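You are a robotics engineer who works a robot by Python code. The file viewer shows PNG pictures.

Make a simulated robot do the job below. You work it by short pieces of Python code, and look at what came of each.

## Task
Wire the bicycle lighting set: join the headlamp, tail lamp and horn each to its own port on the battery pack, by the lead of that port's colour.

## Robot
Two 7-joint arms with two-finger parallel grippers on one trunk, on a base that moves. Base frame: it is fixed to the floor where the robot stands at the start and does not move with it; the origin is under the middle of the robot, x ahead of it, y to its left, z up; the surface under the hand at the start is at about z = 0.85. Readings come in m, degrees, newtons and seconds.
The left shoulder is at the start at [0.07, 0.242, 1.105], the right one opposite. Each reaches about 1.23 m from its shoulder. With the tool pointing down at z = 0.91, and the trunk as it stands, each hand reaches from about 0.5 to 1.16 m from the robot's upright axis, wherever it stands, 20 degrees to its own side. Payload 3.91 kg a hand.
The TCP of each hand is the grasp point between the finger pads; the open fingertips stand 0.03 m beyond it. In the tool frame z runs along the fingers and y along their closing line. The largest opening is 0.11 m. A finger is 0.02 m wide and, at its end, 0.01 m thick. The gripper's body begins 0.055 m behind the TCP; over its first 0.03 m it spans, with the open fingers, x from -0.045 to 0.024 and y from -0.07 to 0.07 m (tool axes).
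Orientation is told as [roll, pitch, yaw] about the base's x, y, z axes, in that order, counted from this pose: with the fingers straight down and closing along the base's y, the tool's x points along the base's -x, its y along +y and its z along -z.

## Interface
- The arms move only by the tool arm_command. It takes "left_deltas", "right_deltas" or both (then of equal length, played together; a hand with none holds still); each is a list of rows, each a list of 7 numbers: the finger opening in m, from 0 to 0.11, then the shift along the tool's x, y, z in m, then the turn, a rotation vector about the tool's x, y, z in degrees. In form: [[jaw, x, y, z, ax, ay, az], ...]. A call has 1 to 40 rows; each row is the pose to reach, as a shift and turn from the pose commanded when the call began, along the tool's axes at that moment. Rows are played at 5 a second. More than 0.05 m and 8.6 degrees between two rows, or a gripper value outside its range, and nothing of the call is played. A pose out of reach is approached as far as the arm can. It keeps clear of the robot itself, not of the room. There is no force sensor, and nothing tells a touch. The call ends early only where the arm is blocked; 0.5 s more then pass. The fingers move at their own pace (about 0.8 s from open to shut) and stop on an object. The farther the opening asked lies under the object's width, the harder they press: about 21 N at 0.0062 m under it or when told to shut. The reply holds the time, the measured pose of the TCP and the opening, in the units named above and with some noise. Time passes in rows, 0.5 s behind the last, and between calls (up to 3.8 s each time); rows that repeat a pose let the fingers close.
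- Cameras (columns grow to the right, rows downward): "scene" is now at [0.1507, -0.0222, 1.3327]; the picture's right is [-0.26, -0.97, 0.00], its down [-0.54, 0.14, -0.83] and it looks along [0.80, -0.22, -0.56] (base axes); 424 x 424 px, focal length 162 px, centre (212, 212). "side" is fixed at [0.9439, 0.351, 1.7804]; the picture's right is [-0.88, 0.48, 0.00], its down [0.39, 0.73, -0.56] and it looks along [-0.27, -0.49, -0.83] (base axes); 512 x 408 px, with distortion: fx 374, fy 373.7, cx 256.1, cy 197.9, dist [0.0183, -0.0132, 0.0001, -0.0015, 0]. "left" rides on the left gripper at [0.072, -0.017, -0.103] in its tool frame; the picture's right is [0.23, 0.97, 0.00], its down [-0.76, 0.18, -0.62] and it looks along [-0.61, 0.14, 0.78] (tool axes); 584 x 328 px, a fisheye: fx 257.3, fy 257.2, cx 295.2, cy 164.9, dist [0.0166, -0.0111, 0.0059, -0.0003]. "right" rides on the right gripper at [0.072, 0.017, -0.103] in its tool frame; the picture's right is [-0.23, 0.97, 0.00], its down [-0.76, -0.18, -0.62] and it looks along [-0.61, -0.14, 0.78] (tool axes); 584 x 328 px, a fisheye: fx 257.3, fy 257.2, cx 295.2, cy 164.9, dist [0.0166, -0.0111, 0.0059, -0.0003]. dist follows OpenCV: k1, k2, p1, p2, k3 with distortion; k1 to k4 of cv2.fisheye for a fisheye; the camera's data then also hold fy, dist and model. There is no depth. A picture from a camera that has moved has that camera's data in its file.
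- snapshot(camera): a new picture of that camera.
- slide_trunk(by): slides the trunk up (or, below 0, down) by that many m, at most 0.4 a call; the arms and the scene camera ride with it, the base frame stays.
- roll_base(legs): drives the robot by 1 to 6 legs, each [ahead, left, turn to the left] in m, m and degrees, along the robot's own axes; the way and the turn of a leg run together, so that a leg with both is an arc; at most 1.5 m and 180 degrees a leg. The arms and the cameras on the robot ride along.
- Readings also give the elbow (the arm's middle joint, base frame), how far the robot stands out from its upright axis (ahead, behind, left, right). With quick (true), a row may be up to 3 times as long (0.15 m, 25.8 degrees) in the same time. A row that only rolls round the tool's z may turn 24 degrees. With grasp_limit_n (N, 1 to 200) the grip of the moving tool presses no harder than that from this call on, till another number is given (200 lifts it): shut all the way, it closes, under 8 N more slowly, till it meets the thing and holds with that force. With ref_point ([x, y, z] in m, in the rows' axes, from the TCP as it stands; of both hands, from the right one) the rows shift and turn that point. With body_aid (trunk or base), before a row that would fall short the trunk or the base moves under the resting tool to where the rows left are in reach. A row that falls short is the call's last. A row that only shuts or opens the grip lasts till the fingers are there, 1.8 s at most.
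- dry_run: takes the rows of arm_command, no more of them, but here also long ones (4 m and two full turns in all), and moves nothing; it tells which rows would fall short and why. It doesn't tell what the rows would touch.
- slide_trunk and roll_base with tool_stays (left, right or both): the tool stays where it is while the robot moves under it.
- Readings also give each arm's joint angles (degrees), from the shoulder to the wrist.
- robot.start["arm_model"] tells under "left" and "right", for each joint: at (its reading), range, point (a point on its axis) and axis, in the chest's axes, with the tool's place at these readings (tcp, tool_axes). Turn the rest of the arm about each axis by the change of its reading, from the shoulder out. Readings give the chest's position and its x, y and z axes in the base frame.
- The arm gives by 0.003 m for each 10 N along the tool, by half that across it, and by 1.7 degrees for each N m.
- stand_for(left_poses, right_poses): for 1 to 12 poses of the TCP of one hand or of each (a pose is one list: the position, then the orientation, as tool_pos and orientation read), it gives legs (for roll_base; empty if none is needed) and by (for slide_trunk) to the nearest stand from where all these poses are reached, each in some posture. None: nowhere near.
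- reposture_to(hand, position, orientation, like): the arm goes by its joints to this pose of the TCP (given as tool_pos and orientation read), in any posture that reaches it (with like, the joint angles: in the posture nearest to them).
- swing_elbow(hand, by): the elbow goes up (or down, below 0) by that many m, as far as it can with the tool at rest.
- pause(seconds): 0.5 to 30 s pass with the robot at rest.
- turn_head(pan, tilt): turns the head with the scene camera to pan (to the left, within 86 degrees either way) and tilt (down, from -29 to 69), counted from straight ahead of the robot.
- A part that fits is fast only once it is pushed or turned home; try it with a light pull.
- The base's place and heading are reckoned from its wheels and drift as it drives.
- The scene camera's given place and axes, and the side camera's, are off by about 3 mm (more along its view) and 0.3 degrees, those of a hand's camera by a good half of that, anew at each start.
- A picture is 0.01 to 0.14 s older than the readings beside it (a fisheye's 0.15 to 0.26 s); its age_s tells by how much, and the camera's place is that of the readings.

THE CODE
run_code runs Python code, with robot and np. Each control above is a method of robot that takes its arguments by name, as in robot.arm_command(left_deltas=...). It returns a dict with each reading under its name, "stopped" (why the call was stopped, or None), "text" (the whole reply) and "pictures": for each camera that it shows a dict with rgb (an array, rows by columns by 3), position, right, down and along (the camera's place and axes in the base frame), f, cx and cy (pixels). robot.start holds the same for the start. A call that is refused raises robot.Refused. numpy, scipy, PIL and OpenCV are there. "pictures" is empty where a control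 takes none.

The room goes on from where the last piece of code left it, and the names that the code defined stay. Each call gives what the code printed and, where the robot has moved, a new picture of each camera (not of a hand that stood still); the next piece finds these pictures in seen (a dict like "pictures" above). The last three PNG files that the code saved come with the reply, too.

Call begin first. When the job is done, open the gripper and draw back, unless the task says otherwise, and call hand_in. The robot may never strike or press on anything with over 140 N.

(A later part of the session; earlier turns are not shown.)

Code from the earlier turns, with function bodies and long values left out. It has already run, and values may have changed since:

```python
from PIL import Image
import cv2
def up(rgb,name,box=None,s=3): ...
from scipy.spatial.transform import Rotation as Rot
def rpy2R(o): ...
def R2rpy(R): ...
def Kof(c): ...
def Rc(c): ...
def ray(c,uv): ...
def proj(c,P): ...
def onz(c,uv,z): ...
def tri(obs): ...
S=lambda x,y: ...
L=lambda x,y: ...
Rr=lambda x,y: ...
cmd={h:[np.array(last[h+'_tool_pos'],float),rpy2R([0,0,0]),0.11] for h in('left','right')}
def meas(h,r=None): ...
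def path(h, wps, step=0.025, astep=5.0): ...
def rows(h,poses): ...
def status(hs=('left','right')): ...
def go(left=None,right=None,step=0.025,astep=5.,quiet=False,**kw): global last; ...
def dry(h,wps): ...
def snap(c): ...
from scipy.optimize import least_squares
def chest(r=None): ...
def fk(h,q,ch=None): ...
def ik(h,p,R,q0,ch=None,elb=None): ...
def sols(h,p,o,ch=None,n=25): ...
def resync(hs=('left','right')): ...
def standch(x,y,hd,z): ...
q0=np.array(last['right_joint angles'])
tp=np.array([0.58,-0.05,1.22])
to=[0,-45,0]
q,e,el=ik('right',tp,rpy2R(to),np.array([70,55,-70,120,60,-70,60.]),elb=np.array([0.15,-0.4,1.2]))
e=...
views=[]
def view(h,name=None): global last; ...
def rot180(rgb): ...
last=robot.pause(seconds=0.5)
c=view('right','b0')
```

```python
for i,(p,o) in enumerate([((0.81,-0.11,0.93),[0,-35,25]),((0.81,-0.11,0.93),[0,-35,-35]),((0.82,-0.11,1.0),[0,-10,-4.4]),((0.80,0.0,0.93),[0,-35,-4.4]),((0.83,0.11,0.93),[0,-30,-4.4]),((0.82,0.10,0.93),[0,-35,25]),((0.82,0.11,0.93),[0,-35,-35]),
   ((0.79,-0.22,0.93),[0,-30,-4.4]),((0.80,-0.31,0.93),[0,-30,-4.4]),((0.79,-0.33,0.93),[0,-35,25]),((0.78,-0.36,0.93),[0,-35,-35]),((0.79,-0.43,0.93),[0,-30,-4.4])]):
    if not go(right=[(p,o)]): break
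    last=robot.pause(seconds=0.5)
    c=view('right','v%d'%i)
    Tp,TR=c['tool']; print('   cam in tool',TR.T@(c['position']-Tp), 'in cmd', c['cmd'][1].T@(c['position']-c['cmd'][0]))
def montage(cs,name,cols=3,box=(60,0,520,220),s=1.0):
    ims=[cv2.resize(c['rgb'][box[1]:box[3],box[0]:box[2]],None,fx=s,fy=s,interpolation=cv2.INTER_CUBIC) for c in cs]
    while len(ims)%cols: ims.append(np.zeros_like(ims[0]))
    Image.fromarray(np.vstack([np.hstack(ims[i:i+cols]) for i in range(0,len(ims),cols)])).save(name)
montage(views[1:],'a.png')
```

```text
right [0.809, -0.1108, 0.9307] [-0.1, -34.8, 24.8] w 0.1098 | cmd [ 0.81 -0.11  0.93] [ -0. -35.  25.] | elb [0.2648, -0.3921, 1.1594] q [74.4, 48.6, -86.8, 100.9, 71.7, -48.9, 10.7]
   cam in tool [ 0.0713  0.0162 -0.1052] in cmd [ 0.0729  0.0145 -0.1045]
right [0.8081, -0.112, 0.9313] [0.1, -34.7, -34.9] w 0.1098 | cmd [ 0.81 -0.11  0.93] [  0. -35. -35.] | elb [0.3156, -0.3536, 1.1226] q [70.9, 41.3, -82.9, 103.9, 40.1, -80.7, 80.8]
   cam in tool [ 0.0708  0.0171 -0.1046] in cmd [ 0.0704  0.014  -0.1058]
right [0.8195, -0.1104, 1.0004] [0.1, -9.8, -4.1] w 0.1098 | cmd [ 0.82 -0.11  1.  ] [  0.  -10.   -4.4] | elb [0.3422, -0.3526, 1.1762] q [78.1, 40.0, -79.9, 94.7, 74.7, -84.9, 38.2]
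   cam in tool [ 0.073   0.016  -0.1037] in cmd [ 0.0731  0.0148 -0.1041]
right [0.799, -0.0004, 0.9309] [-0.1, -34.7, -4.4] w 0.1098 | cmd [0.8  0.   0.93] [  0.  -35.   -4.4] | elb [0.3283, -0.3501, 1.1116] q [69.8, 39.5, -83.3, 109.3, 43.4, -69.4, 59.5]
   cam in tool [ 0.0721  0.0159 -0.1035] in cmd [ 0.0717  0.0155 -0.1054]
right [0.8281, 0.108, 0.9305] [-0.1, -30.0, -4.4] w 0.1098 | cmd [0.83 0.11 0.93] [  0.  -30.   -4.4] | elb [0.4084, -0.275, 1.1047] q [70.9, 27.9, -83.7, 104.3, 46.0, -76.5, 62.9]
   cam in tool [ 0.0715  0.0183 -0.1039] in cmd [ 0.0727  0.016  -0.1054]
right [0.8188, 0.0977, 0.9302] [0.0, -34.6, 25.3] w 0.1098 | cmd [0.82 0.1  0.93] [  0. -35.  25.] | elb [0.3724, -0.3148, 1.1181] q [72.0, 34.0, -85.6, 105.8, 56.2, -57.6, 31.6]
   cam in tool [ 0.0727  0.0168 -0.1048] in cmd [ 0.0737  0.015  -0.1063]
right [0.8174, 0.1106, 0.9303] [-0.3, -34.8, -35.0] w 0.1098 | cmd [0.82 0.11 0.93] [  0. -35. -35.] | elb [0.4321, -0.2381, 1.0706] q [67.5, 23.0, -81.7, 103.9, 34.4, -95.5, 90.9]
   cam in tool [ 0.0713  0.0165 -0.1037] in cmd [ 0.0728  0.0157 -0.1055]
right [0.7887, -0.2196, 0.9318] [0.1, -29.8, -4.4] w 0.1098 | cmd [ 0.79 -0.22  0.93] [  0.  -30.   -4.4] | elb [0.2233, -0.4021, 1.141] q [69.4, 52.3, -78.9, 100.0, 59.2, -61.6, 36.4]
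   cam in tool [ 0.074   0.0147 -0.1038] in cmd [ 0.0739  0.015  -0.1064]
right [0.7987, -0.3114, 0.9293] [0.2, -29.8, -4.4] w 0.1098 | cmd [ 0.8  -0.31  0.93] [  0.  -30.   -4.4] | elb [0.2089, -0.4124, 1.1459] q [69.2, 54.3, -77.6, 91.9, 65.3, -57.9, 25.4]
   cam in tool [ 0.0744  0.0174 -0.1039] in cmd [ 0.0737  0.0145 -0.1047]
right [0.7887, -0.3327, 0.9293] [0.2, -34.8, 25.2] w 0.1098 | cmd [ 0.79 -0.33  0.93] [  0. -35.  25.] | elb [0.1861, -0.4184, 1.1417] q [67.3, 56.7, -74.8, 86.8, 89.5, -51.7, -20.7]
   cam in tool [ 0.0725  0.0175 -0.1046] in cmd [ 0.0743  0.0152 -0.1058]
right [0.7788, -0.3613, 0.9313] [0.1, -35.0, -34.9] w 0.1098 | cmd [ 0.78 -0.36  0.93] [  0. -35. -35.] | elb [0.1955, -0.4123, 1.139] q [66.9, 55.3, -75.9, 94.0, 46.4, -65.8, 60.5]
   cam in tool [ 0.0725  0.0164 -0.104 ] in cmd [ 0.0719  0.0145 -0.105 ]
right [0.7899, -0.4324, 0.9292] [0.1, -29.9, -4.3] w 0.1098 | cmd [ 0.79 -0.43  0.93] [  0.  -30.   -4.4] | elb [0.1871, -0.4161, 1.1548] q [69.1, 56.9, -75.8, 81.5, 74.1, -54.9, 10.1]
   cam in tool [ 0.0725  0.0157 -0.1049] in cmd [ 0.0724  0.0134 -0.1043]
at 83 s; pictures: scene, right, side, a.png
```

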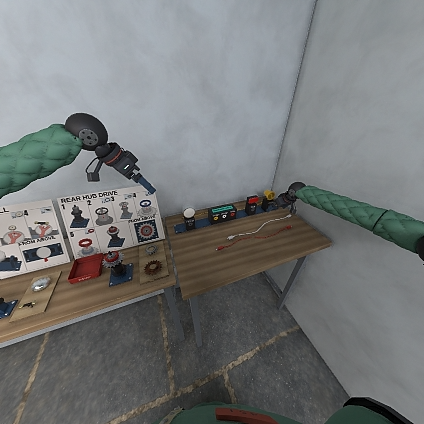

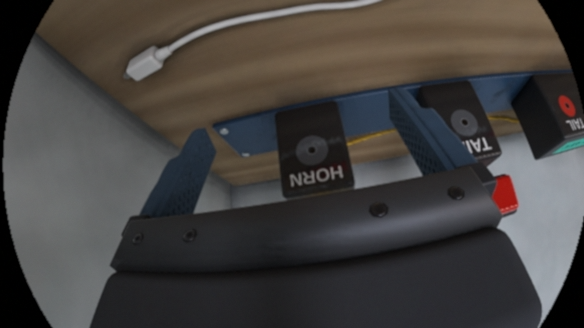

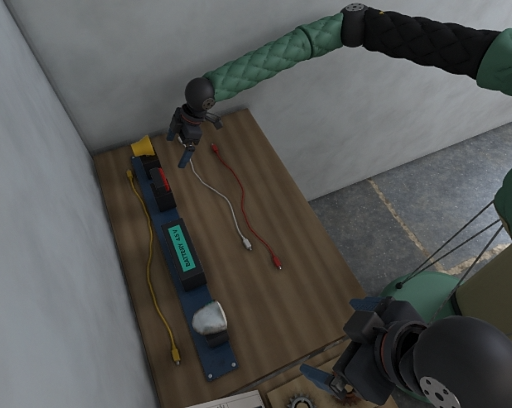

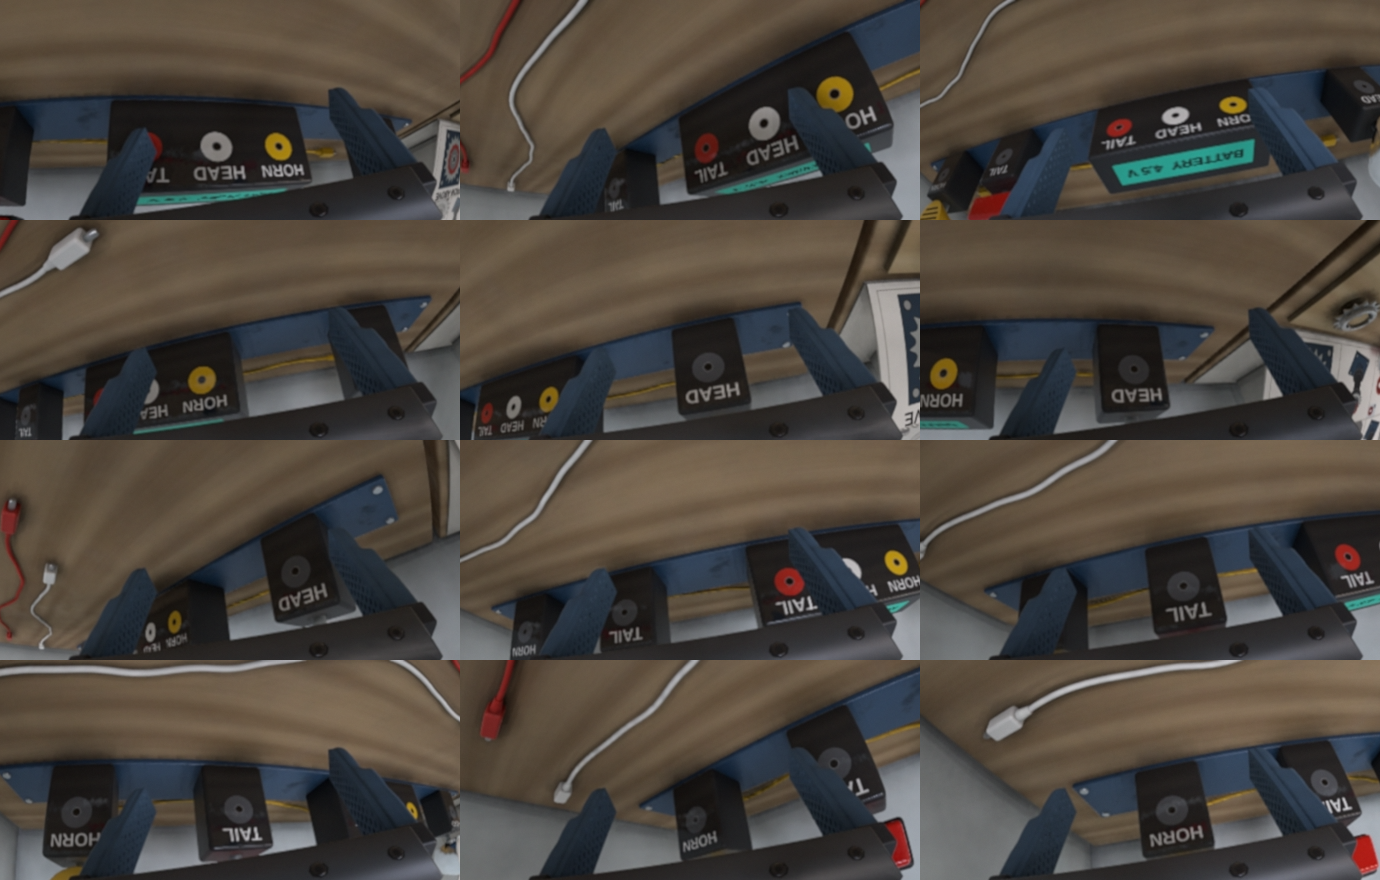

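```python
yaw0=-4.4
nrm=np.array([np.cos(np.radians(yaw0)),np.sin(np.radians(yaw0)),0]); lat=np.array([-nrm[1],nrm[0],0]); upv=np.array([0,0,1.])
ports={'head':np.array([0.892,0.112,0.898]),'by':np.array([0.879,-0.056,0.898]),'bw':np.array([0.8745,-0.112,0.898]),'br':np.array([0.870,-0.167,0.898]),'tail':np.array([0.860,-0.311,0.898]),'horn':np.array([0.851,-0.44,0.898])}
def ortho(c,O,u,v,hw,hh,res):
    # u: image right, v: image up
    a=np.arange(-hw,hw+1e-9,res);b=np.arange(hh,-hh-1e-9,-res)
    A,B=np.meshgrid(a,b);P=O+A[...,None]*u+B[...,None]*v
    q=proj(c,P.reshape(-1,3)).reshape(A.shape+(2,)).astype(np.float32)
    return cv2.remap(c['rgb'],q[...,0],q[...,1],cv2.INTER_CUBIC)
def findring(c,P,hw=0.028,res=0.00025):
    im=ortho(c,P,-lat,upv,hw,hw,res); g=im.max(2).astype(np.float32)
    n=int(0.0155/res); yy,xx=np.mgrid[-n:n+1,-n:n+1]*res; rr=np.hypot(xx,yy)
    T=((rr<0.013)&(rr>0.0033)).astype(np.float32); T=cv2.GaussianBlur(T,(0,0),2.5)
    m=cv2.matchTemplate(g,T,cv2.TM_CCOEFF_NORMED,mask=(rr<0.0155).astype(np.float32)); m=np.nan_to_num(m)
    j,i=np.unravel_index(m.argmax(),m.shape); sc=m[j,i]; di=dj=0
    if 0<i<m.shape[1]-1 and 0<j<m.shape[0]-1:
        di=0.5*(m[j,i-1]-m[j,i+1])/(m[j,i-1]-2*m[j,i]+m[j,i+1]); dj=0.5*(m[j-1,i]-m[j+1,i])/(m[j-1,i]-2*m[j,i]+m[j+1,i])
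    x=i+n+di;y=j+n+dj
    Q=P-lat*(-hw+x*res)+upv*(hw-y*res)
    im=im.copy();cv2.circle(im,(int(round(x)),int(round(y))),int(0.013/res),(0,255,0),1);cv2.circle(im,(int(round(x)),int(round(y))),1,(0,255,0),-1)
    return proj(c,Q),sc,im,Q
obs=[];tiles=[]
for k,c in enumerate(views):
    for n,P in ports.items():
        uv=proj(c,P)
        if not(40<uv[0]<560 and 10<uv[1]<200) or np.linalg.norm(P-c['position'])>0.3: continue
        uv,sc,im,Q=findring(c,P)
        if sc>0.7:
            obs.append((k,n,uv,sc)); cv2.putText(im,'%d %s %.2f'%(k,n,sc),(3,15),0,0.5,(255,255,0)); tiles.append(cv2.resize(im,(180,180)))
while len(tiles)%8: tiles.append(np.zeros_like(tiles[0]))
Image.fromarray(np.vstack([np.hstack(tiles[i:i+8]) for i in range(0,len(tiles),8)])).save('a.png')
for n in ports:
    o=[(views[k],uv) for k,m,uv,sc in obs if m==n]
    P,e=tri(o); print(n,P,(e*1000).round(1))
```

```text
head [0.8944 0.104  0.8983] [0.9 0.4 0.5]
by [ 0.881  -0.0506  0.8995] [0.3 0.9 0.9 0.7 1.2 0.9 1.2 0.8 1.2]
bw [ 0.8767 -0.1056  0.8994] [0.3 0.6 1.2 0.3 0.8]
br [ 0.8729 -0.1603  0.8994] [0.1 1.2 0.2 0.4 0.9]
tail [ 0.8632 -0.3055  0.8989] [0.5 1.2 0.4 1.3]
horn [ 0.8552 -0.4355  0.8995] [0.9 0.6 0.4]
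at 83 s; pictures: a.png
```

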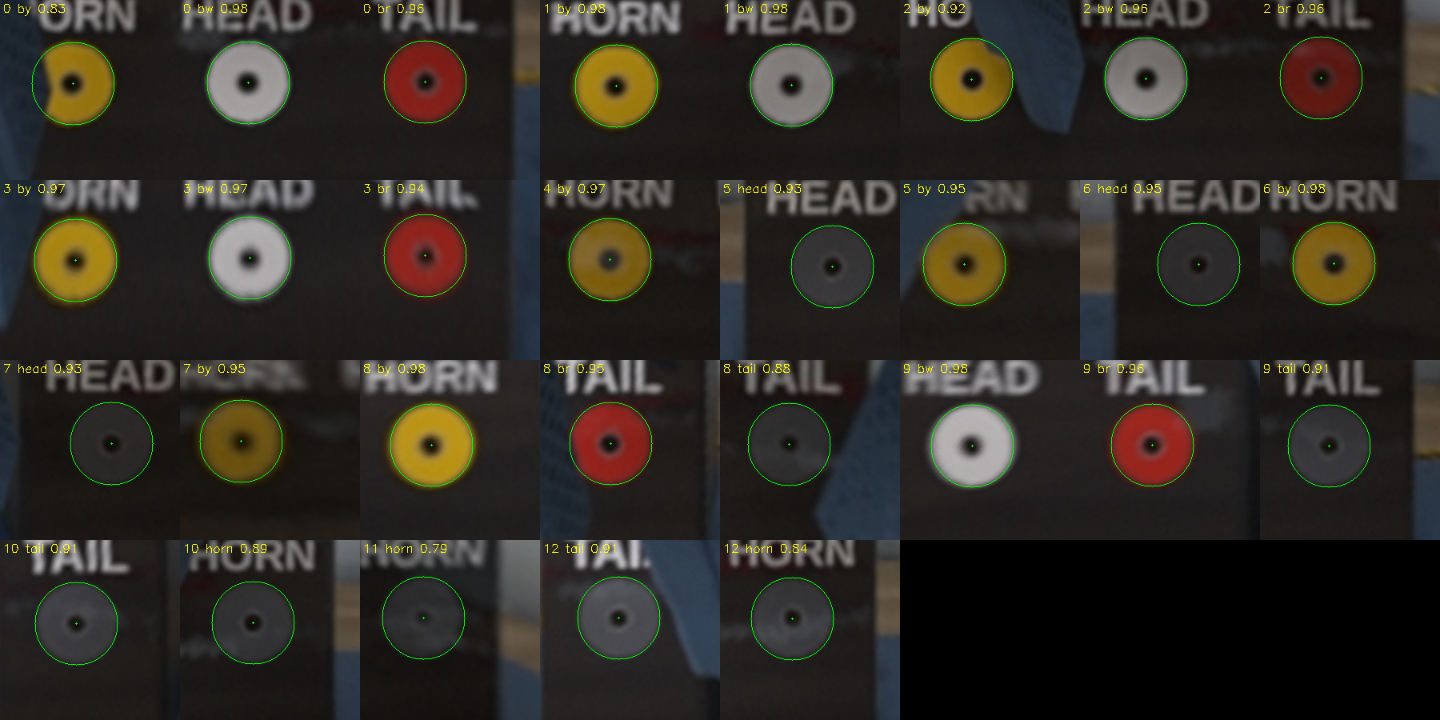

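```python
mount0={'right':(np.array([0.072,0.017,-0.103]),None),'left':(np.array([0.072,-0.017,-0.103]),None)}
Ms=[c['tool'][1].T@Rc(c) for c in views]
mR=Rot.from_matrix(np.array(Ms)).mean().as_matrix(); print(mR.T)
print('mean cam in tool',np.mean([c['tool'][1].T@(c['position']-c['tool'][0]) for c in views],0))
def withpose(c,p,R):
    d=dict(c); d['position']=p; d['right'],d['down'],d['along']=R.T; return d
names=list(ports)
def camof(c,mode,x):
    dR=Rot.from_rotvec(x[3:6]).as_matrix()
    if mode=='given':
        R=Rc(c); return withpose(c,c['position']+R@mR.T@x[:3],R@dR)
    p,R=c[mode]
    return withpose(c,p+R@(np.array([0.072,0.017,-0.103])+x[:3]),R@mR@dR)
for mode in('given','tool','cmd'):
    def f(x):
        r=[]
        for k,n,uv,sc in obs:
            i=names.index(n); r+=list(proj(camof(views[k],mode,x),x[6+3*i:9+3*i])-uv)
        return np.array(r+list(x[:3]/0.003*0.5)+list(x[3:6]/0.005*0.5))
    s_=least_squares(f,np.concatenate([np.zeros(6)]+[ports[n] for n in names]))
    print(mode,'rms px',np.sqrt(np.mean(s_.fun[:-6]**2)),s_.x[:3]*1000,np.degrees(s_.x[3:6]));print(s_.x[6:].reshape(-1,3))
    globals()['fit_'+mode]=s_.x
```

```text
[[-0.2272  0.9739  0.0002]
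 [-0.7615 -0.1775 -0.6234]
 [-0.6071 -0.1418  0.7819]]
mean cam in tool [ 0.0724  0.0165 -0.1043]
given rms px 0.5502741375650255 [-0.8901 -2.4838 -0.3449] [-0.04   -0.1032  0.0615]
[[ 0.8937  0.1012  0.8996]
 [ 0.8813 -0.0535  0.9004]
 [ 0.877  -0.1086  0.9003]
 [ 0.873  -0.1634  0.9003]
 [ 0.8637 -0.3084  0.8999]
 [ 0.854  -0.4376  0.901 ]]
tool rms px 0.806247240940415 [ 1.775  -0.8709  2.3678] [-0.0451 -0.181  -0.2034]
[[ 0.894   0.1022  0.8944]
 [ 0.8803 -0.0516  0.8961]
 [ 0.8776 -0.1066  0.895 ]
 [ 0.8734 -0.1611  0.896 ]
 [ 0.8659 -0.3065  0.895 ]
 [ 0.8547 -0.4359  0.8961]]
cmd rms px 0.6051700934616528 [-1.7893 -0.1701 -0.3921] [ 0.2235 -0.0386 -0.1014]
[[ 0.8932  0.1055  0.8997]
 [ 0.8839 -0.0495  0.8991]
 [ 0.879  -0.1042  0.8997]
 [ 0.8755 -0.1593  0.8994]
 [ 0.8657 -0.3031  0.8995]
 [ 0.8553 -0.4319  0.9006]]
at 83 s; pictures: none, as the robot has not moved
```

```python
for i,n in enumerate(names): ports[n]=fit_given[6+3*i:9+3*i].copy()
w=[((0.76,-0.36,0.98),None),((0.74,-0.2,0.98),[0,-30,40]),((0.742,-0.09,0.94),[0,-30,88])]
dry('right',w)
wl=[((0.76,0.16,1.05),[0,-40,-85]),((0.75,0.10,0.95),[0,-40,-85])]
dry('left',wl)
go(right=w)
last=robot.pause(seconds=0.5)
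c1=view('right','wL1'); up(c1['rgb'],'a.png',(200,0,400,180),6)
```

```text
every row is in reach
every row is in reach
right [0.7412, -0.0906, 0.9412] [0.2, -30.0, 88.0] w 0.1098 | cmd [ 0.742 -0.09   0.94 ] [  0. -30.  88.] | elb [0.27, -0.3817, 1.1273] q [68.7, 46.8, -76.1, 95.8, 102.0, -75.3, -64.4]
at 88 s; pictures: scene, right, side, a.png
```

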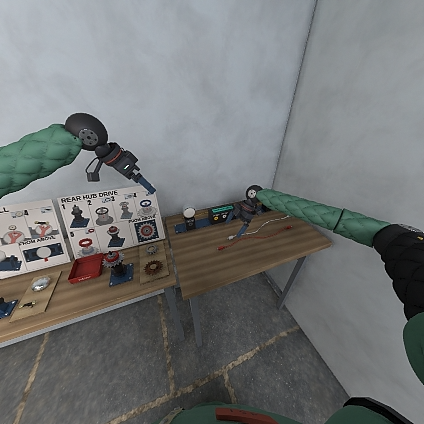

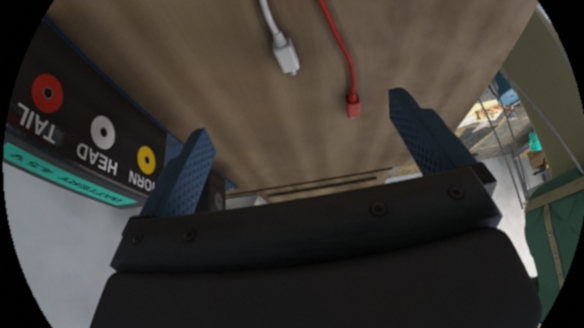

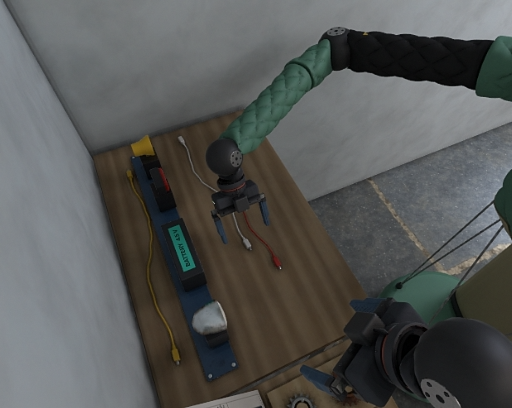

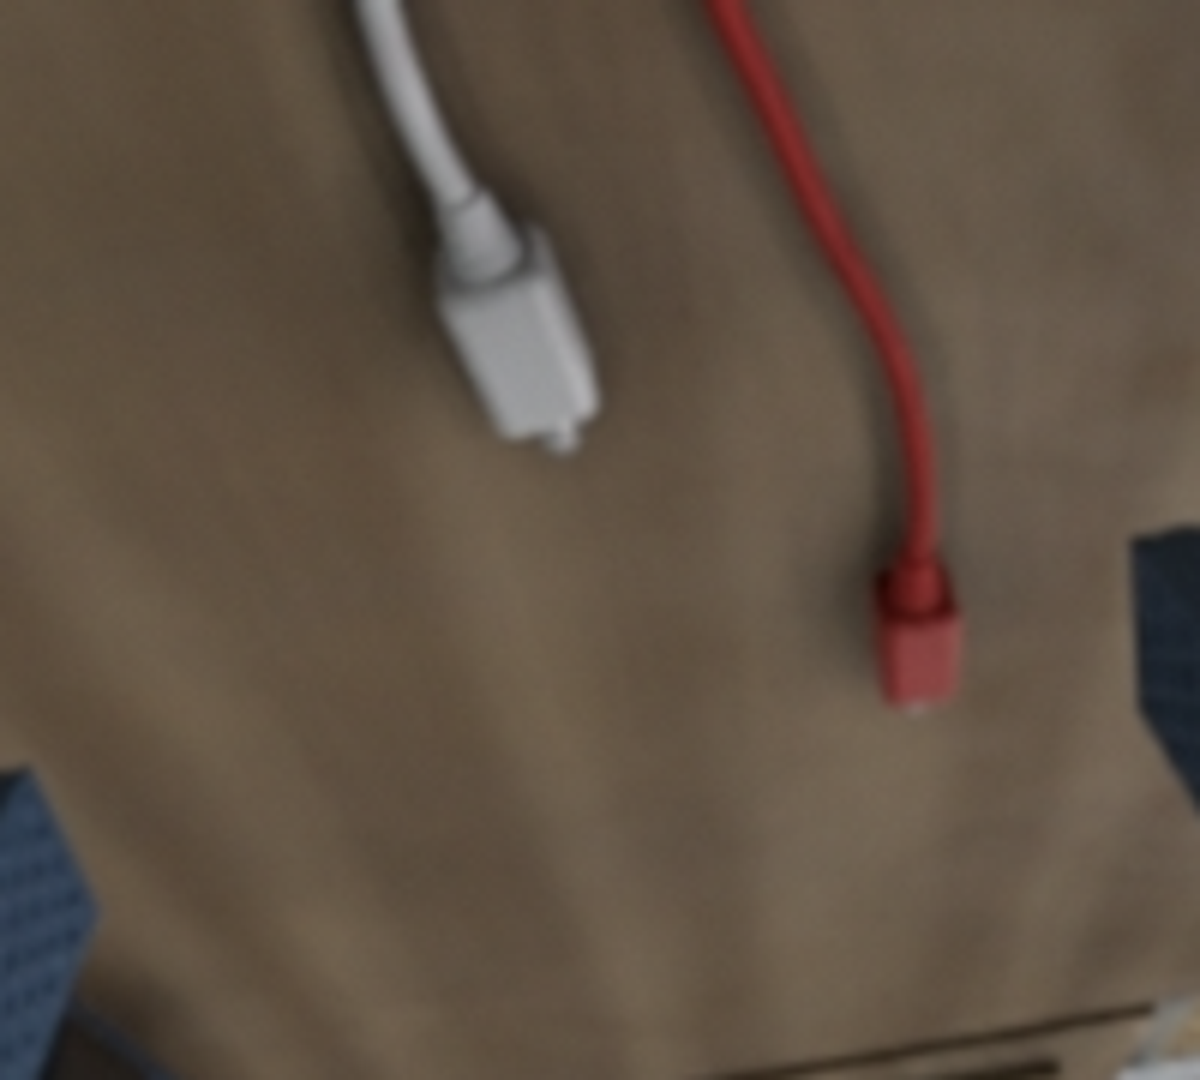

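```python
pv=[c1]
for i,(p,o) in enumerate([((0.745,-0.02,0.91),[0,-15,88]),((0.775,-0.06,0.91),[0,-35,45]),((0.785,-0.085,0.91),[0,-40,0]),((0.765,-0.11,0.91),[0,-38,-45]),((0.73,-0.115,0.91),[0,-35,-90])]):
    if not go(right=[(p,o)]): break
    last=robot.pause(seconds=0.5)
    pv.append(view('right','wL%d'%(i+2)))
def crops(cs,P,name,half=40,s=6,cols=3,draw=None):
    ims=[];offs=[]
    for c in cs:
        uv=proj(c,P); x0=int(round(uv[0]))-half;y0=int(round(uv[1]))-half
        M=np.array([[s,0,-x0*s],[0,s,-y0*s]],float)
        im=cv2.warpAffine(c['rgb'],M,(2*half*s,2*half*s),flags=cv2.INTER_CUBIC)
        if draw: draw(im,lambda Q,c=c,x0=x0,y0=y0:(proj(c,Q)-[x0,y0])*s)
        ims.append(im);offs.append((x0,y0))
    while len(ims)%cols: ims.append(np.zeros_like(ims[0]))
    Image.fromarray(np.vstack([np.hstack(ims[i:i+cols]) for i in range(0,len(ims),cols)])).save(name)
    W=2*half*s
    def back(x,y):
        k=int(y//W)*cols+int(x//W); return cs[k],np.array([offs[k][0]+(x%W)/s,offs[k][1]+(y%W)/s])
    return back
Pw=onz(c1,(200+515/6,350/6),0.86);print(Pw)
bk=crops(pv,Pw,'a.png',half=50,s=5)
```

```text
right [0.7441, -0.0219, 0.9104] [0.2, -14.9, 88.0] w 0.1098 | cmd [ 0.745 -0.02   0.91 ] [  0. -15.  88.] | elb [0.3236, -0.355, 1.1339] q [72.6, 40.9, -83.7, 100.3, 87.3, -77.4, -50.5]
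right [0.7738, -0.0618, 0.9108] [0.1, -34.8, 45.1] w 0.1098 | cmd [ 0.775 -0.06   0.91 ] [  0. -35.  45.] | elb [0.2538, -0.3794, 1.1018] q [64.6, 47.7, -76.6, 102.7, 80.3, -53.8, -14.5]
right [0.7831, -0.0857, 0.9103] [-0.1, -39.8, 0.2] w 0.1098 | cmd [ 0.785 -0.085  0.91 ] [ -0. -40.   0.] | elb [0.2437, -0.3693, 1.0631] q [58.4, 46.7, -71.9, 109.2, 40.4, -61.2, 45.7]
right [0.7638, -0.1104, 0.9109] [-0.1, -37.7, -44.7] w 0.1098 | cmd [ 0.765 -0.11   0.91 ] [ -0. -38. -45.] | elb [0.2821, -0.3351, 1.0303] q [56.0, 40.3, -68.3, 108.6, 27.2, -92.8, 83.9]
right [0.7281, -0.1167, 0.9107] [-0.1, -35.5, -90.1] w 0.1098 | cmd [ 0.73  -0.115  0.91 ] [  0. -35. -90.] | elb [0.3304, -0.3205, 1.0566] q [62.1, 36.3, -74.1, 102.9, 39.6, -116.2, 125.7]
[ 0.7413 -0.0752  0.86  ]
at 102 s; pictures: scene, right, side, a.png
```

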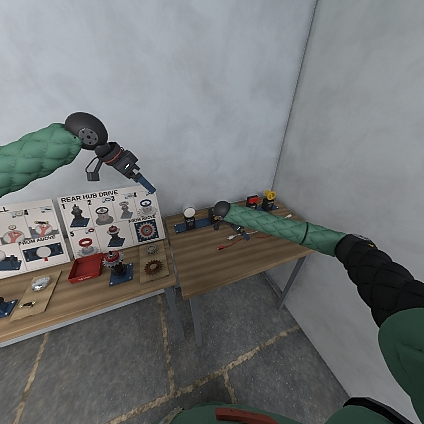

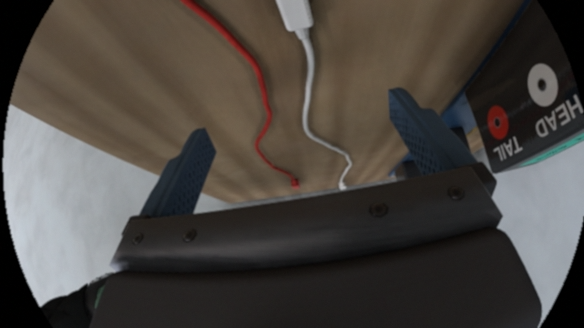

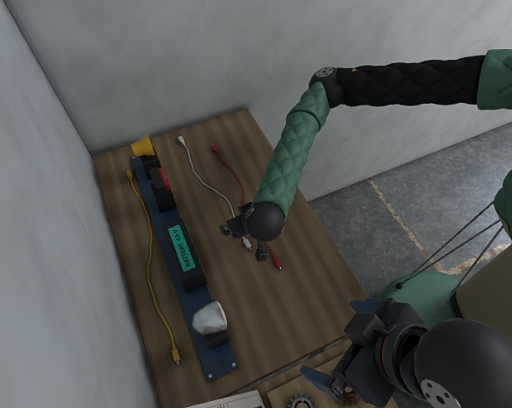

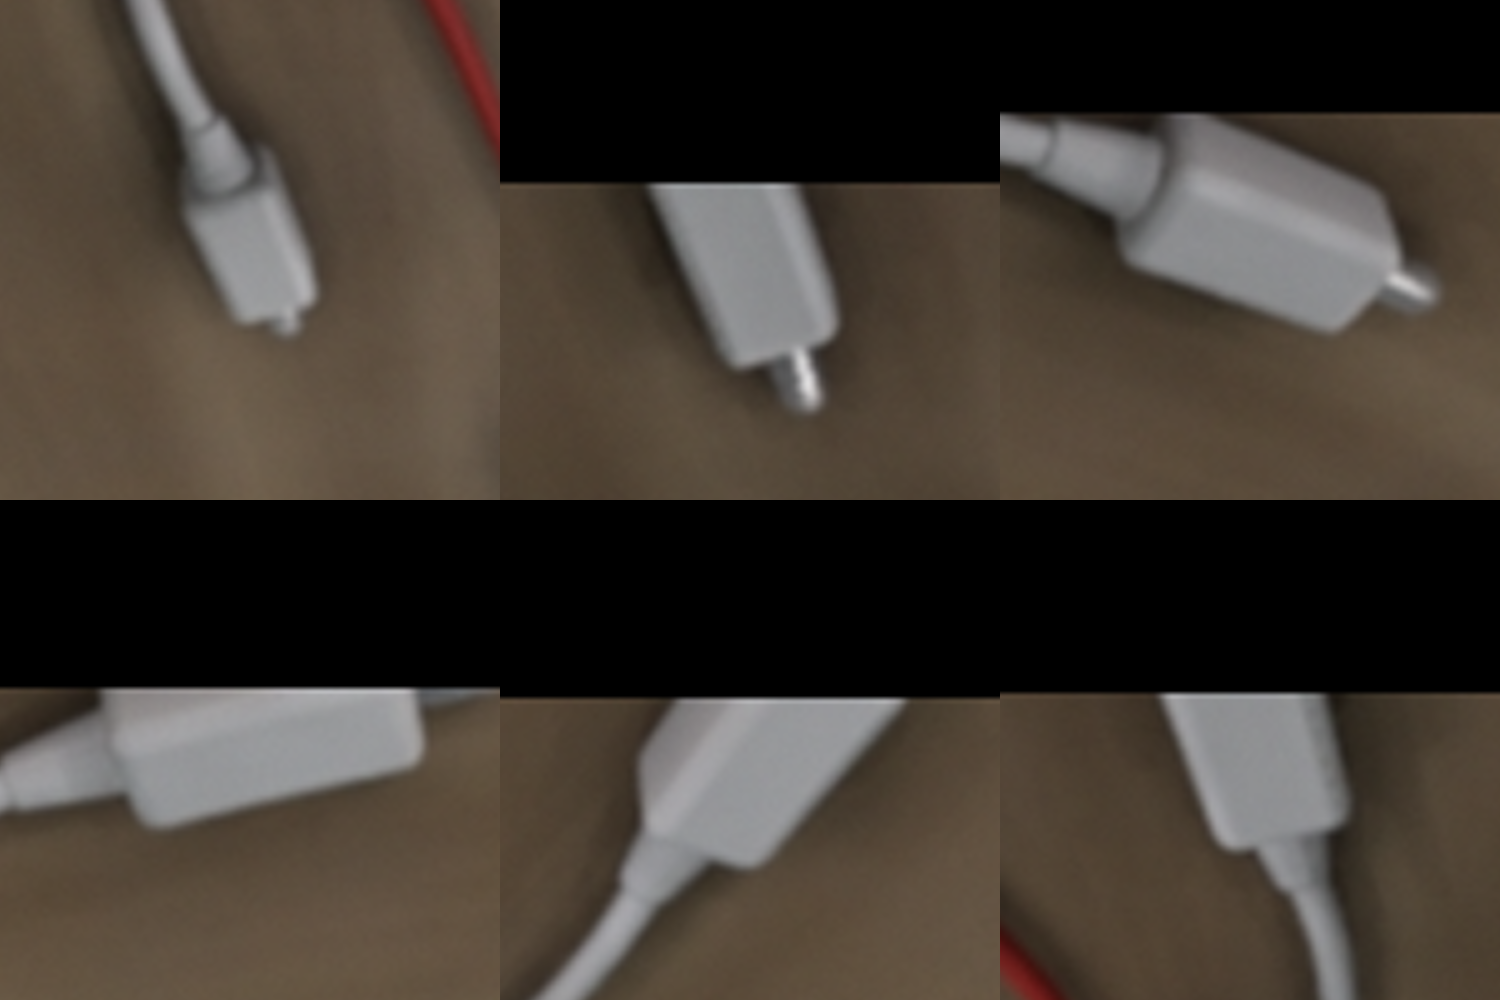

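```python
go(right=[((0.73,-0.08,0.92),[0,-33,-80])])
last=robot.swing_elbow(hand='right',by=0.2); status(['right'])
pv=[c1]
for i,(p,o) in enumerate([((0.733,-0.07,0.905),[0,-35,-90]),((0.73,-0.08,0.905),[0,-35,-45]),((0.735,-0.08,0.905),[0,-38,0]),((0.74,-0.085,0.905),[0,-35,45]),((0.742,-0.06,0.905),[0,-12,88])]):
    if not go(right=[(p,o)]): break
    last=robot.pause(seconds=0.5)
    pv.append(view('right','wL%d'%(i+7)))
bk=crops(pv,Pw,'a.png',half=50,s=5)
```

```text
right [0.7294, -0.0809, 0.9204] [-0.5, -32.9, -79.7] w 0.1098 | cmd [ 0.73 -0.08  0.92] [  0. -33. -80.] | elb [0.3445, -0.3238, 1.0935] q [67.5, 36.7, -80.5, 106.5, 44.4, -110.6, 123.0]
right [0.7294, -0.081, 0.9208] [-0.5, -32.7, -79.7] w 0.1098 | cmd [ 0.73 -0.08  0.92] [  0. -33. -80.] | elb [0.3952, -0.3222, 1.2905] q [96.6, 33.1, -116.9, 106.7, 65.0, -89.9, 137.9]
right [0.7309, -0.07, 0.9076] [0.0, -35.1, -90.0] w 0.1098 | cmd [ 0.733 -0.07   0.905] [  0. -35. -90.] | elb [0.4126, -0.3022, 1.2722] q [94.3, 30.3, -116.0, 103.5, 67.3, -94.8, 146.7]
right [0.7291, -0.0814, 0.9048] [-0.4, -34.9, -44.5] w 0.1098 | cmd [ 0.73  -0.08   0.905] [  0. -35. -45.] | elb [0.36, -0.3443, 1.3036] q [98.6, 37.3, -122.6, 113.4, 48.9, -73.2, 114.4]
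right [0.7338, -0.0812, 0.9062] [0.1, -37.9, -0.2] w 0.1098 | cmd [ 0.735 -0.08   0.905] [ -0. -38.   0.] | elb [0.2932, -0.3842, 1.3001] q [98.2, 46.0, -124.0, 115.0, 40.0, -43.7, 76.3]
right [0.7384, -0.0878, 0.9077] [0.3, -35.0, 45.0] w 0.1098 | cmd [ 0.74  -0.085  0.905] [ -0. -35.  45.] | elb [0.2697, -0.401, 1.282] q [96.2, 49.3, -119.4, 106.0, 96.3, -30.5, -15.1]
right [0.7416, -0.0619, 0.9046] [0.4, -12.0, 88.1] w 0.1098 | cmd [ 0.742 -0.06   0.905] [  0. -12.  88.] | elb [0.3528, -0.3538, 1.3057] q [98.8, 38.8, -119.5, 99.5, 103.8, -57.9, -54.8]
at 119 s; pictures: scene, right, side, a.png
```

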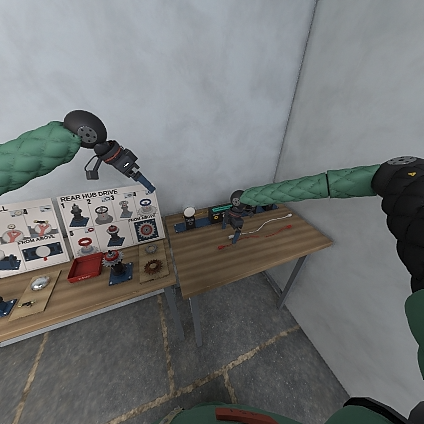

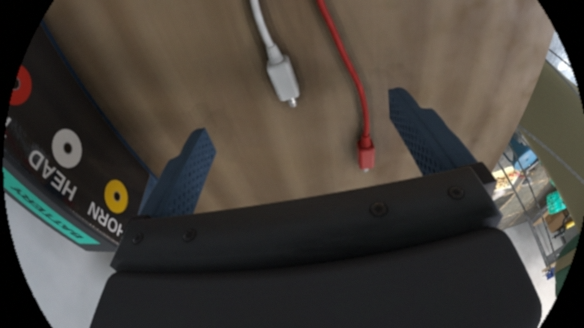

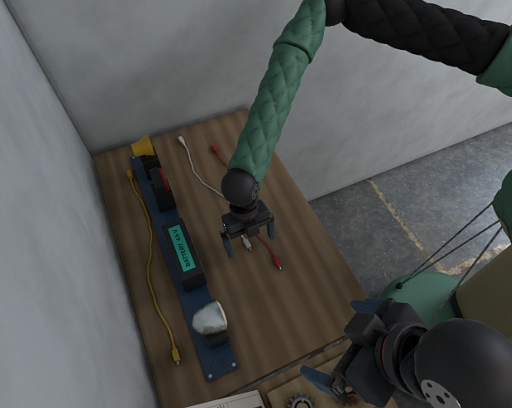

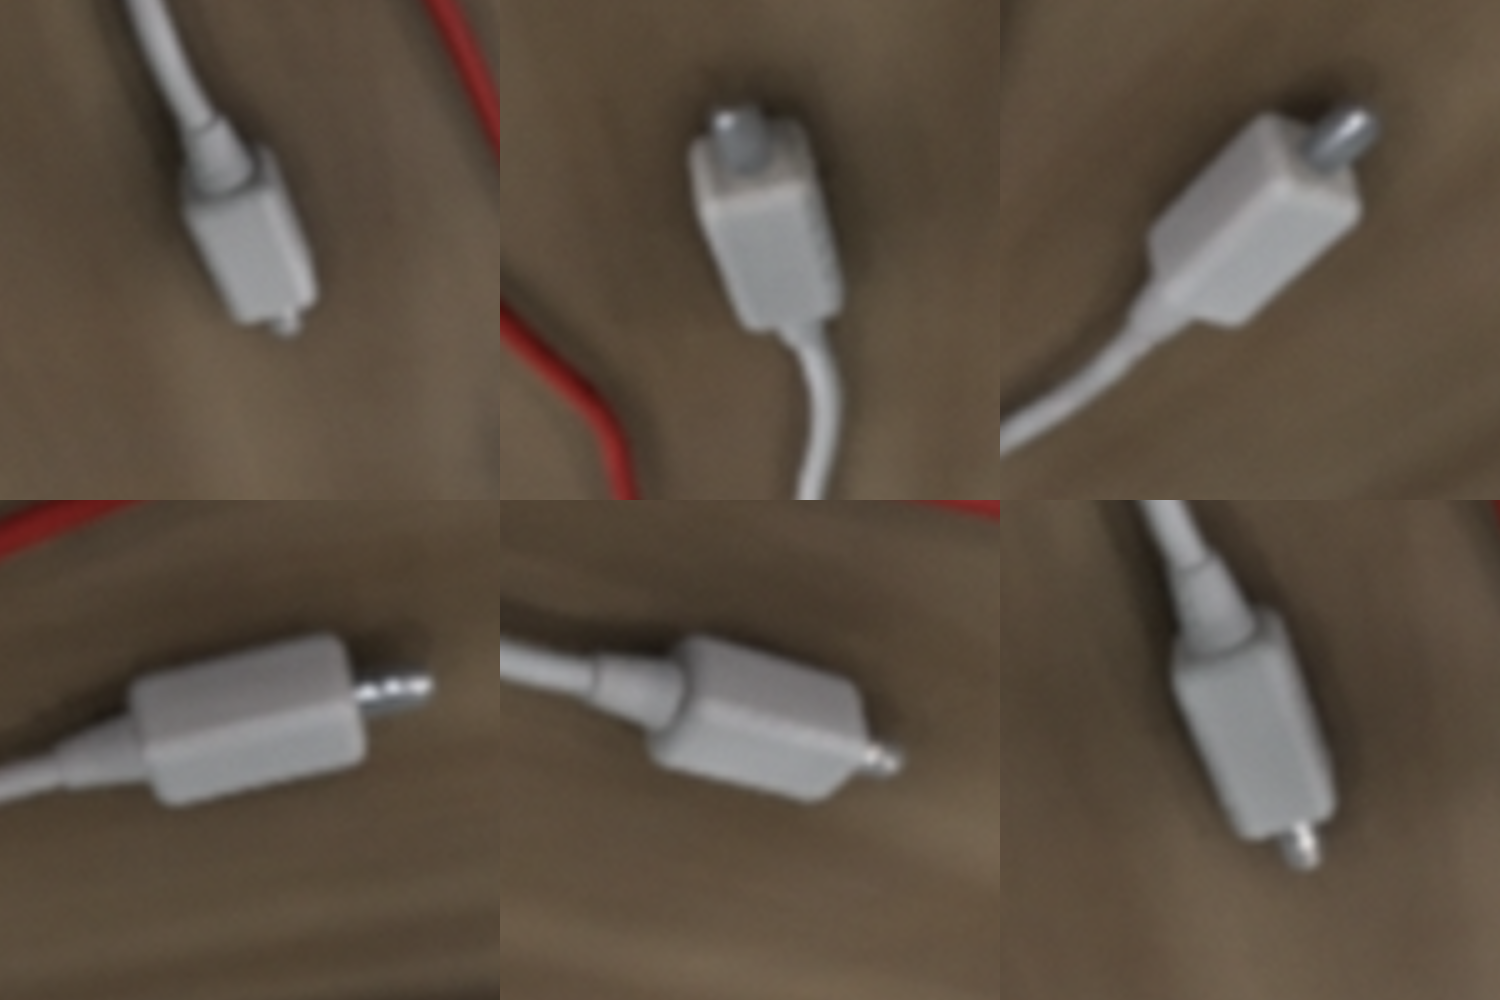

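```python
dims=dict(L=0.028,W=0.014,H=0.014,rb=0.002,pl=0.012,pr=0.00275,cl=0.011,c0=0.005,c1=0.003)
def sdf(q,d):
    # origin: body centre, x to the pin
    a=np.abs(q)-np.array([d['L'],d['W'],d['H']])/2+d['rb']
    box=np.linalg.norm(np.maximum(a,0),axis=-1)+np.minimum(a.max(-1),0)-d['rb']
    r=np.hypot(q[...,1],q[...,2]); e=0.001
    a=np.stack([r-d['pr']+e,np.abs(q[...,0]-(d['L']/2+d['pl']/2-0.002))-d['pl']/2-0.002+e],-1)
    pin=np.linalg.norm(np.maximum(a,0),axis=-1)+np.minimum(a.max(-1),0)-e
    t=(-q[...,0]-d['L']/2)/d['cl']
    a=np.stack([r-(d['c0']+(d['c1']-d['c0'])*np.clip(t,0,1)),(np.abs(t-0.4)-0.6)*d['cl']],-1)
    cone=np.linalg.norm(np.maximum(a,0),axis=-1)+np.minimum(a.max(-1),0)
    return np.minimum(np.minimum(box,pin),cone)
def rays_cam(c,uvs):
    c0=withpose(c,np.zeros(3),np.eye(3))
    return np.array([ray(c0,uv)[1] for uv in uvs])
TS=np.linspace(-0.032,0.032,129)
def silres(c,dc,p,R,d):
    D=dc@Rc(c).T@R; o=R.T@(c['position']-p)
    t0=-(D@o); Q=o+D[:,None,:]*(t0[:,None]+TS[None])[...,None]
    return sdf(Q,d).min(1)
def contour(c,P,chan,thr,half=45,s=4):
    uv=proj(c,P); x0=int(round(uv[0]))-half;y0=int(round(uv[1]))-half
    im=cv2.warpAffine(c['rgb'],np.array([[s,0,-x0*s],[0,s,-y0*s]],float),(2*half*s,2*half*s),flags=cv2.INTER_CUBIC).astype(float)
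    g=chan(im); m=(g>thr).astype(np.uint8)
    cs,_=cv2.findContours(m,cv2.RETR_EXTERNAL,cv2.CHAIN_APPROX_NONE)
    cc=max(cs,key=lambda k:cv2.pointPolygonTest(k,(half*s*1.,half*s*1.),True))[:,0]
    return cc[::5]/s+[x0,y0]
def plugR(yaw,pitch=0,roll=0): return Rot.from_euler('xyz',[roll,pitch,yaw],degrees=True).as_matrix()
print(pv[3]['rgb'][int(proj(pv[3],Pw)[1])-14:int(proj(pv[3],Pw)[1])+14,int(proj(pv[3],Pw)[0])].T)
cts=[]
for c in pv:
    ct=contour(c,Pw,lambda im:im[...,2],85)
    dc=rays_cam(c,ct); r=silres(c,dc,Pw-[0,0,0.002],plugR(88),dims)
    Q=np.array([onz(c,uv,0.858) for uv in ct])
    keep=(r<0.003)&(Q[:,1]>Pw[1]-0.024)
    cts.append((ct[keep],dc[keep]))
for k,c in enumerate(views):
    if k<13: continue
    for n,P in ports.items():
        uv=proj(c,P); dv=P-c['position']
        if not(25<uv[0]<560 and 15<uv[1]<200) or np.linalg.norm(dv)>0.3 or dv@nrm/np.linalg.norm(dv)<0.4: continue
        uv,sc,im,Q=findring(c,P,hw=0.021)
        if sc>0.88: obs.append((k,n,uv,sc))
print(len(obs))
dk=['L','W','H','pl','pr']
for mode in('given','cmd'):
    def f(x):
        r=[]
        for k,n,uv,sc in obs:
            i=names.index(n); r+=list(proj(camof(views[k],mode,x),x[6+3*i:9+3*i])-uv)
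        d=dict(dims); d.update(dict(zip(dk,x[28:])))
        for c,(ct,dc) in zip(pv,cts):
            r+=list(silres(camof(c,mode,x),dc,x[24:27],plugR(x[27]),d)/0.0006*0.4)
        return np.array(r+list(x[:3]/0.003*0.5)+list(x[3:6]/0.005*0.5))
    x0=np.concatenate([np.zeros(6)]+[ports[n] for n in names]+[Pw-[0,0,0.002],[88],[dims[k] for k in dk]])
    s_=least_squares(f,x0,loss='soft_l1',x_scale=np.r_[np.ones(27)*0.001,1,np.ones(5)*0.001],max_nfev=25)
    print(mode,'rms px',np.sqrt(np.mean(s_.fun[:2*len(obs)]**2)),np.sqrt(np.mean(s_.fun[2*len(obs):-6]**2))/0.4*0.6,s_.x[:3]*1000,np.degrees(s_.x[3:6]));print(s_.x[6:24].reshape(-1,3),s_.x[24:])
    globals()['fit_'+mode]=s_.x
```

```text
[[105 108 111 113 116 119 118 123 134 145 151 149 147 146 142 140 140 140 141 142 140 124  95  74  74  77  79  81]
 [102 105 107 110 113 115 115 121 133 145 150 149 148 146 143 142 142 142 144 144 140 121  88  65  63  65  66  69]
 [102 105 107 110 113 116 116 121 134 146 151 150 149 147 145 143 143 144 145 146 142 120  83  55  50  51  52  54]]
53
given rms px 0.688115728369202 0.8125073573756442 [ 0.6338 -0.856   2.345 ] [-0.0828 -0.1575  0.0089]
[[ 0.8935  0.1027  0.8969]
 [ 0.8814 -0.0524  0.8975]
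 [ 0.8774 -0.1072  0.8972]
 [ 0.8733 -0.1618  0.8974]
 [ 0.8637 -0.307   0.8969]
 [ 0.8545 -0.4364  0.8979]] [ 0.7415 -0.075   0.8548 91.3536  0.0236  0.0128  0.012   0.0096  0.0019]
cmd rms px 0.7070805316496906 0.6869907076482469 [ 0.413  -0.4158  1.8557] [ 0.0399 -0.1679 -0.0428]
[[ 0.8944  0.1043  0.8968]
 [ 0.8832 -0.0503  0.8966]
 [ 0.8796 -0.1049  0.8966]
 [ 0.8753 -0.1597  0.8966]
 [ 0.8652 -0.304   0.897 ]
 [ 0.8548 -0.4327  0.898 ]] [ 0.7438 -0.0722  0.8536 91.231   0.0242  0.013   0.0115  0.009   0.0019]
at 119 s; pictures: none, as the robot has not moved
```

```python
def toolcam(c,x):
    return withpose(c,np.array([0.072,0.017,-0.103])+x[:3],mR@Rot.from_rotvec(x[3:6]).as_matrix())
c=views[-2]
ims=[]
for sy in(-1,1):
    P=np.array([0,sy*0.0555,0.025]); tc=toolcam(c,np.zeros(6)); uv=proj(tc,P); x0,y0=int(uv[0])-30,int(uv[1])-35; s=10
    im=cv2.warpAffine(c['rgb'],np.array([[s,0,-x0*s],[0,s,-y0*s]],float),(700,700),flags=cv2.INTER_CUBIC)
    for x,col in((np.zeros(6),(255,255,0)),(fit_given,(255,0,0)),(fit_cmd,(0,255,0))):
        for sx in(-1,1):
            u=(proj(toolcam(c,x),[sx*0.01,sy*0.055,0.03])-[x0,y0])*s; cv2.circle(im,(int(u[0]),int(u[1])),3,col,-1)
    ims.append(im);print(x0,y0)
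Image.fromarray(np.hstack(ims)).save('b.png')
dk=['L','W','H','pl','pr','rb','cl','c0','c1']
def f(x):
    d=dict(dims); d.update(dict(zip(dk,x[1:10]))); r=[]
    for i,(c,(ct,dc)) in enumerate(zip(pv,cts)):
        r+=list(silres(camof(c,'given',fit_given),dc,fit_given[24:27]+x[10+3*i:13+3*i],plugR(x[0]),d)/0.0003)
    return np.array(r+list(x[10:]/0.0007*3))
s_=least_squares(f,np.r_[91,0.025,0.013,0.013,0.01,0.0025,0.002,0.011,0.005,0.003,np.zeros(18)],loss='cauchy',x_scale=np.r_[1,np.ones(27)*0.001],max_nfev=30)
print(s_.x[:10],s_.x[10:].reshape(-1,3)*1000)
dfit=dict(dims); dfit.update(dict(zip(dk,s_.x[1:10])))
def silimg(c,x0,y0,W,H,s,p,R,d):
    us=np.array([[x0+i/2,y0+j/2] for j in range(2*H) for i in range(2*W)])
    x=(us[:,0]-c['cx'])/c['f'];y=(us[:,1]-c['cy'])/c['fy'];td=np.hypot(x,y)+1e-9;th=td.copy();k=c['dist']
    for i in range(10): th=td/(1+k[0]*th**2+k[1]*th**4+k[2]*th**6+k[3]*th**8)
    dc=np.stack([x/td*np.sin(th),y/td*np.sin(th),np.cos(th)],1)
    D=dc@Rc(c).T; v=p-c['position']; dist=np.linalg.norm(np.cross(D,v),axis=1)
    r=np.full(len(dc),0.01); m=dist<0.03
    r[m]=silres(c,dc[m],p,R,d)
    r=cv2.warpAffine(r.reshape(2*H,2*W).astype(np.float32),np.array([[s/2,0,0],[0,s/2,0]],float),(W*s,H*s),flags=cv2.INTER_LINEAR,borderValue=1)
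    return cv2.findContours((r<0).astype(np.uint8),cv2.RETR_EXTERNAL,cv2.CHAIN_APPROX_NONE)[0]
def overlay(c,p,R,d,half=40,s=6,extra=None,ctr=None):
    uv=proj(c,p if ctr is None else ctr); x0=int(round(uv[0]))-half;y0=int(round(uv[1]))-half
    im=cv2.warpAffine(c['rgb'],np.array([[s,0,-x0*s],[0,s,-y0*s]],float),(2*half*s,2*half*s),flags=cv2.INTER_CUBIC)
    if R is not None: cv2.drawContours(im,silimg(c,x0,y0,2*half,2*half,s,p,R,d),-1,(0,255,0),1)
    for P in (extra if extra is not None else []):
        u=(proj(c,P)-[x0,y0])*s; cv2.circle(im,(int(round(u[0])),int(round(u[1]))),2,(0,255,255),-1)
    return im,(x0,y0)
def grid(ims,name,cols=3):
    ims=list(ims)
    while len(ims)%cols: ims.append(np.zeros_like(ims[0]))
    Image.fromarray(np.vstack([np.hstack(ims[i:i+cols]) for i in range(0,len(ims),cols)])).save(name)
grid([overlay(camof(c,'given',fit_given),fit_given[24:27]+s_.x[10+3*i:13+3*i],plugR(s_.x[0]),dfit)[0] for i,c in enumerate(pv)],'a.png')
```

```text
178 110
359 74
[91.3925  0.0247  0.0127  0.012   0.0087  0.002   0.0021  0.0129  0.0041  0.0021] [[ 0.3893  0.0113  1.3737]
 [ 0.8431  0.018   1.8138]
 [-2.3249  0.881   1.9956]
 [-0.0106 -0.4999 -0.3474]
 [-0.7334  0.0086  0.5407]
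 [-0.0211  0.0285 -0.5677]]
at 119 s; pictures: b.png, a.png
```

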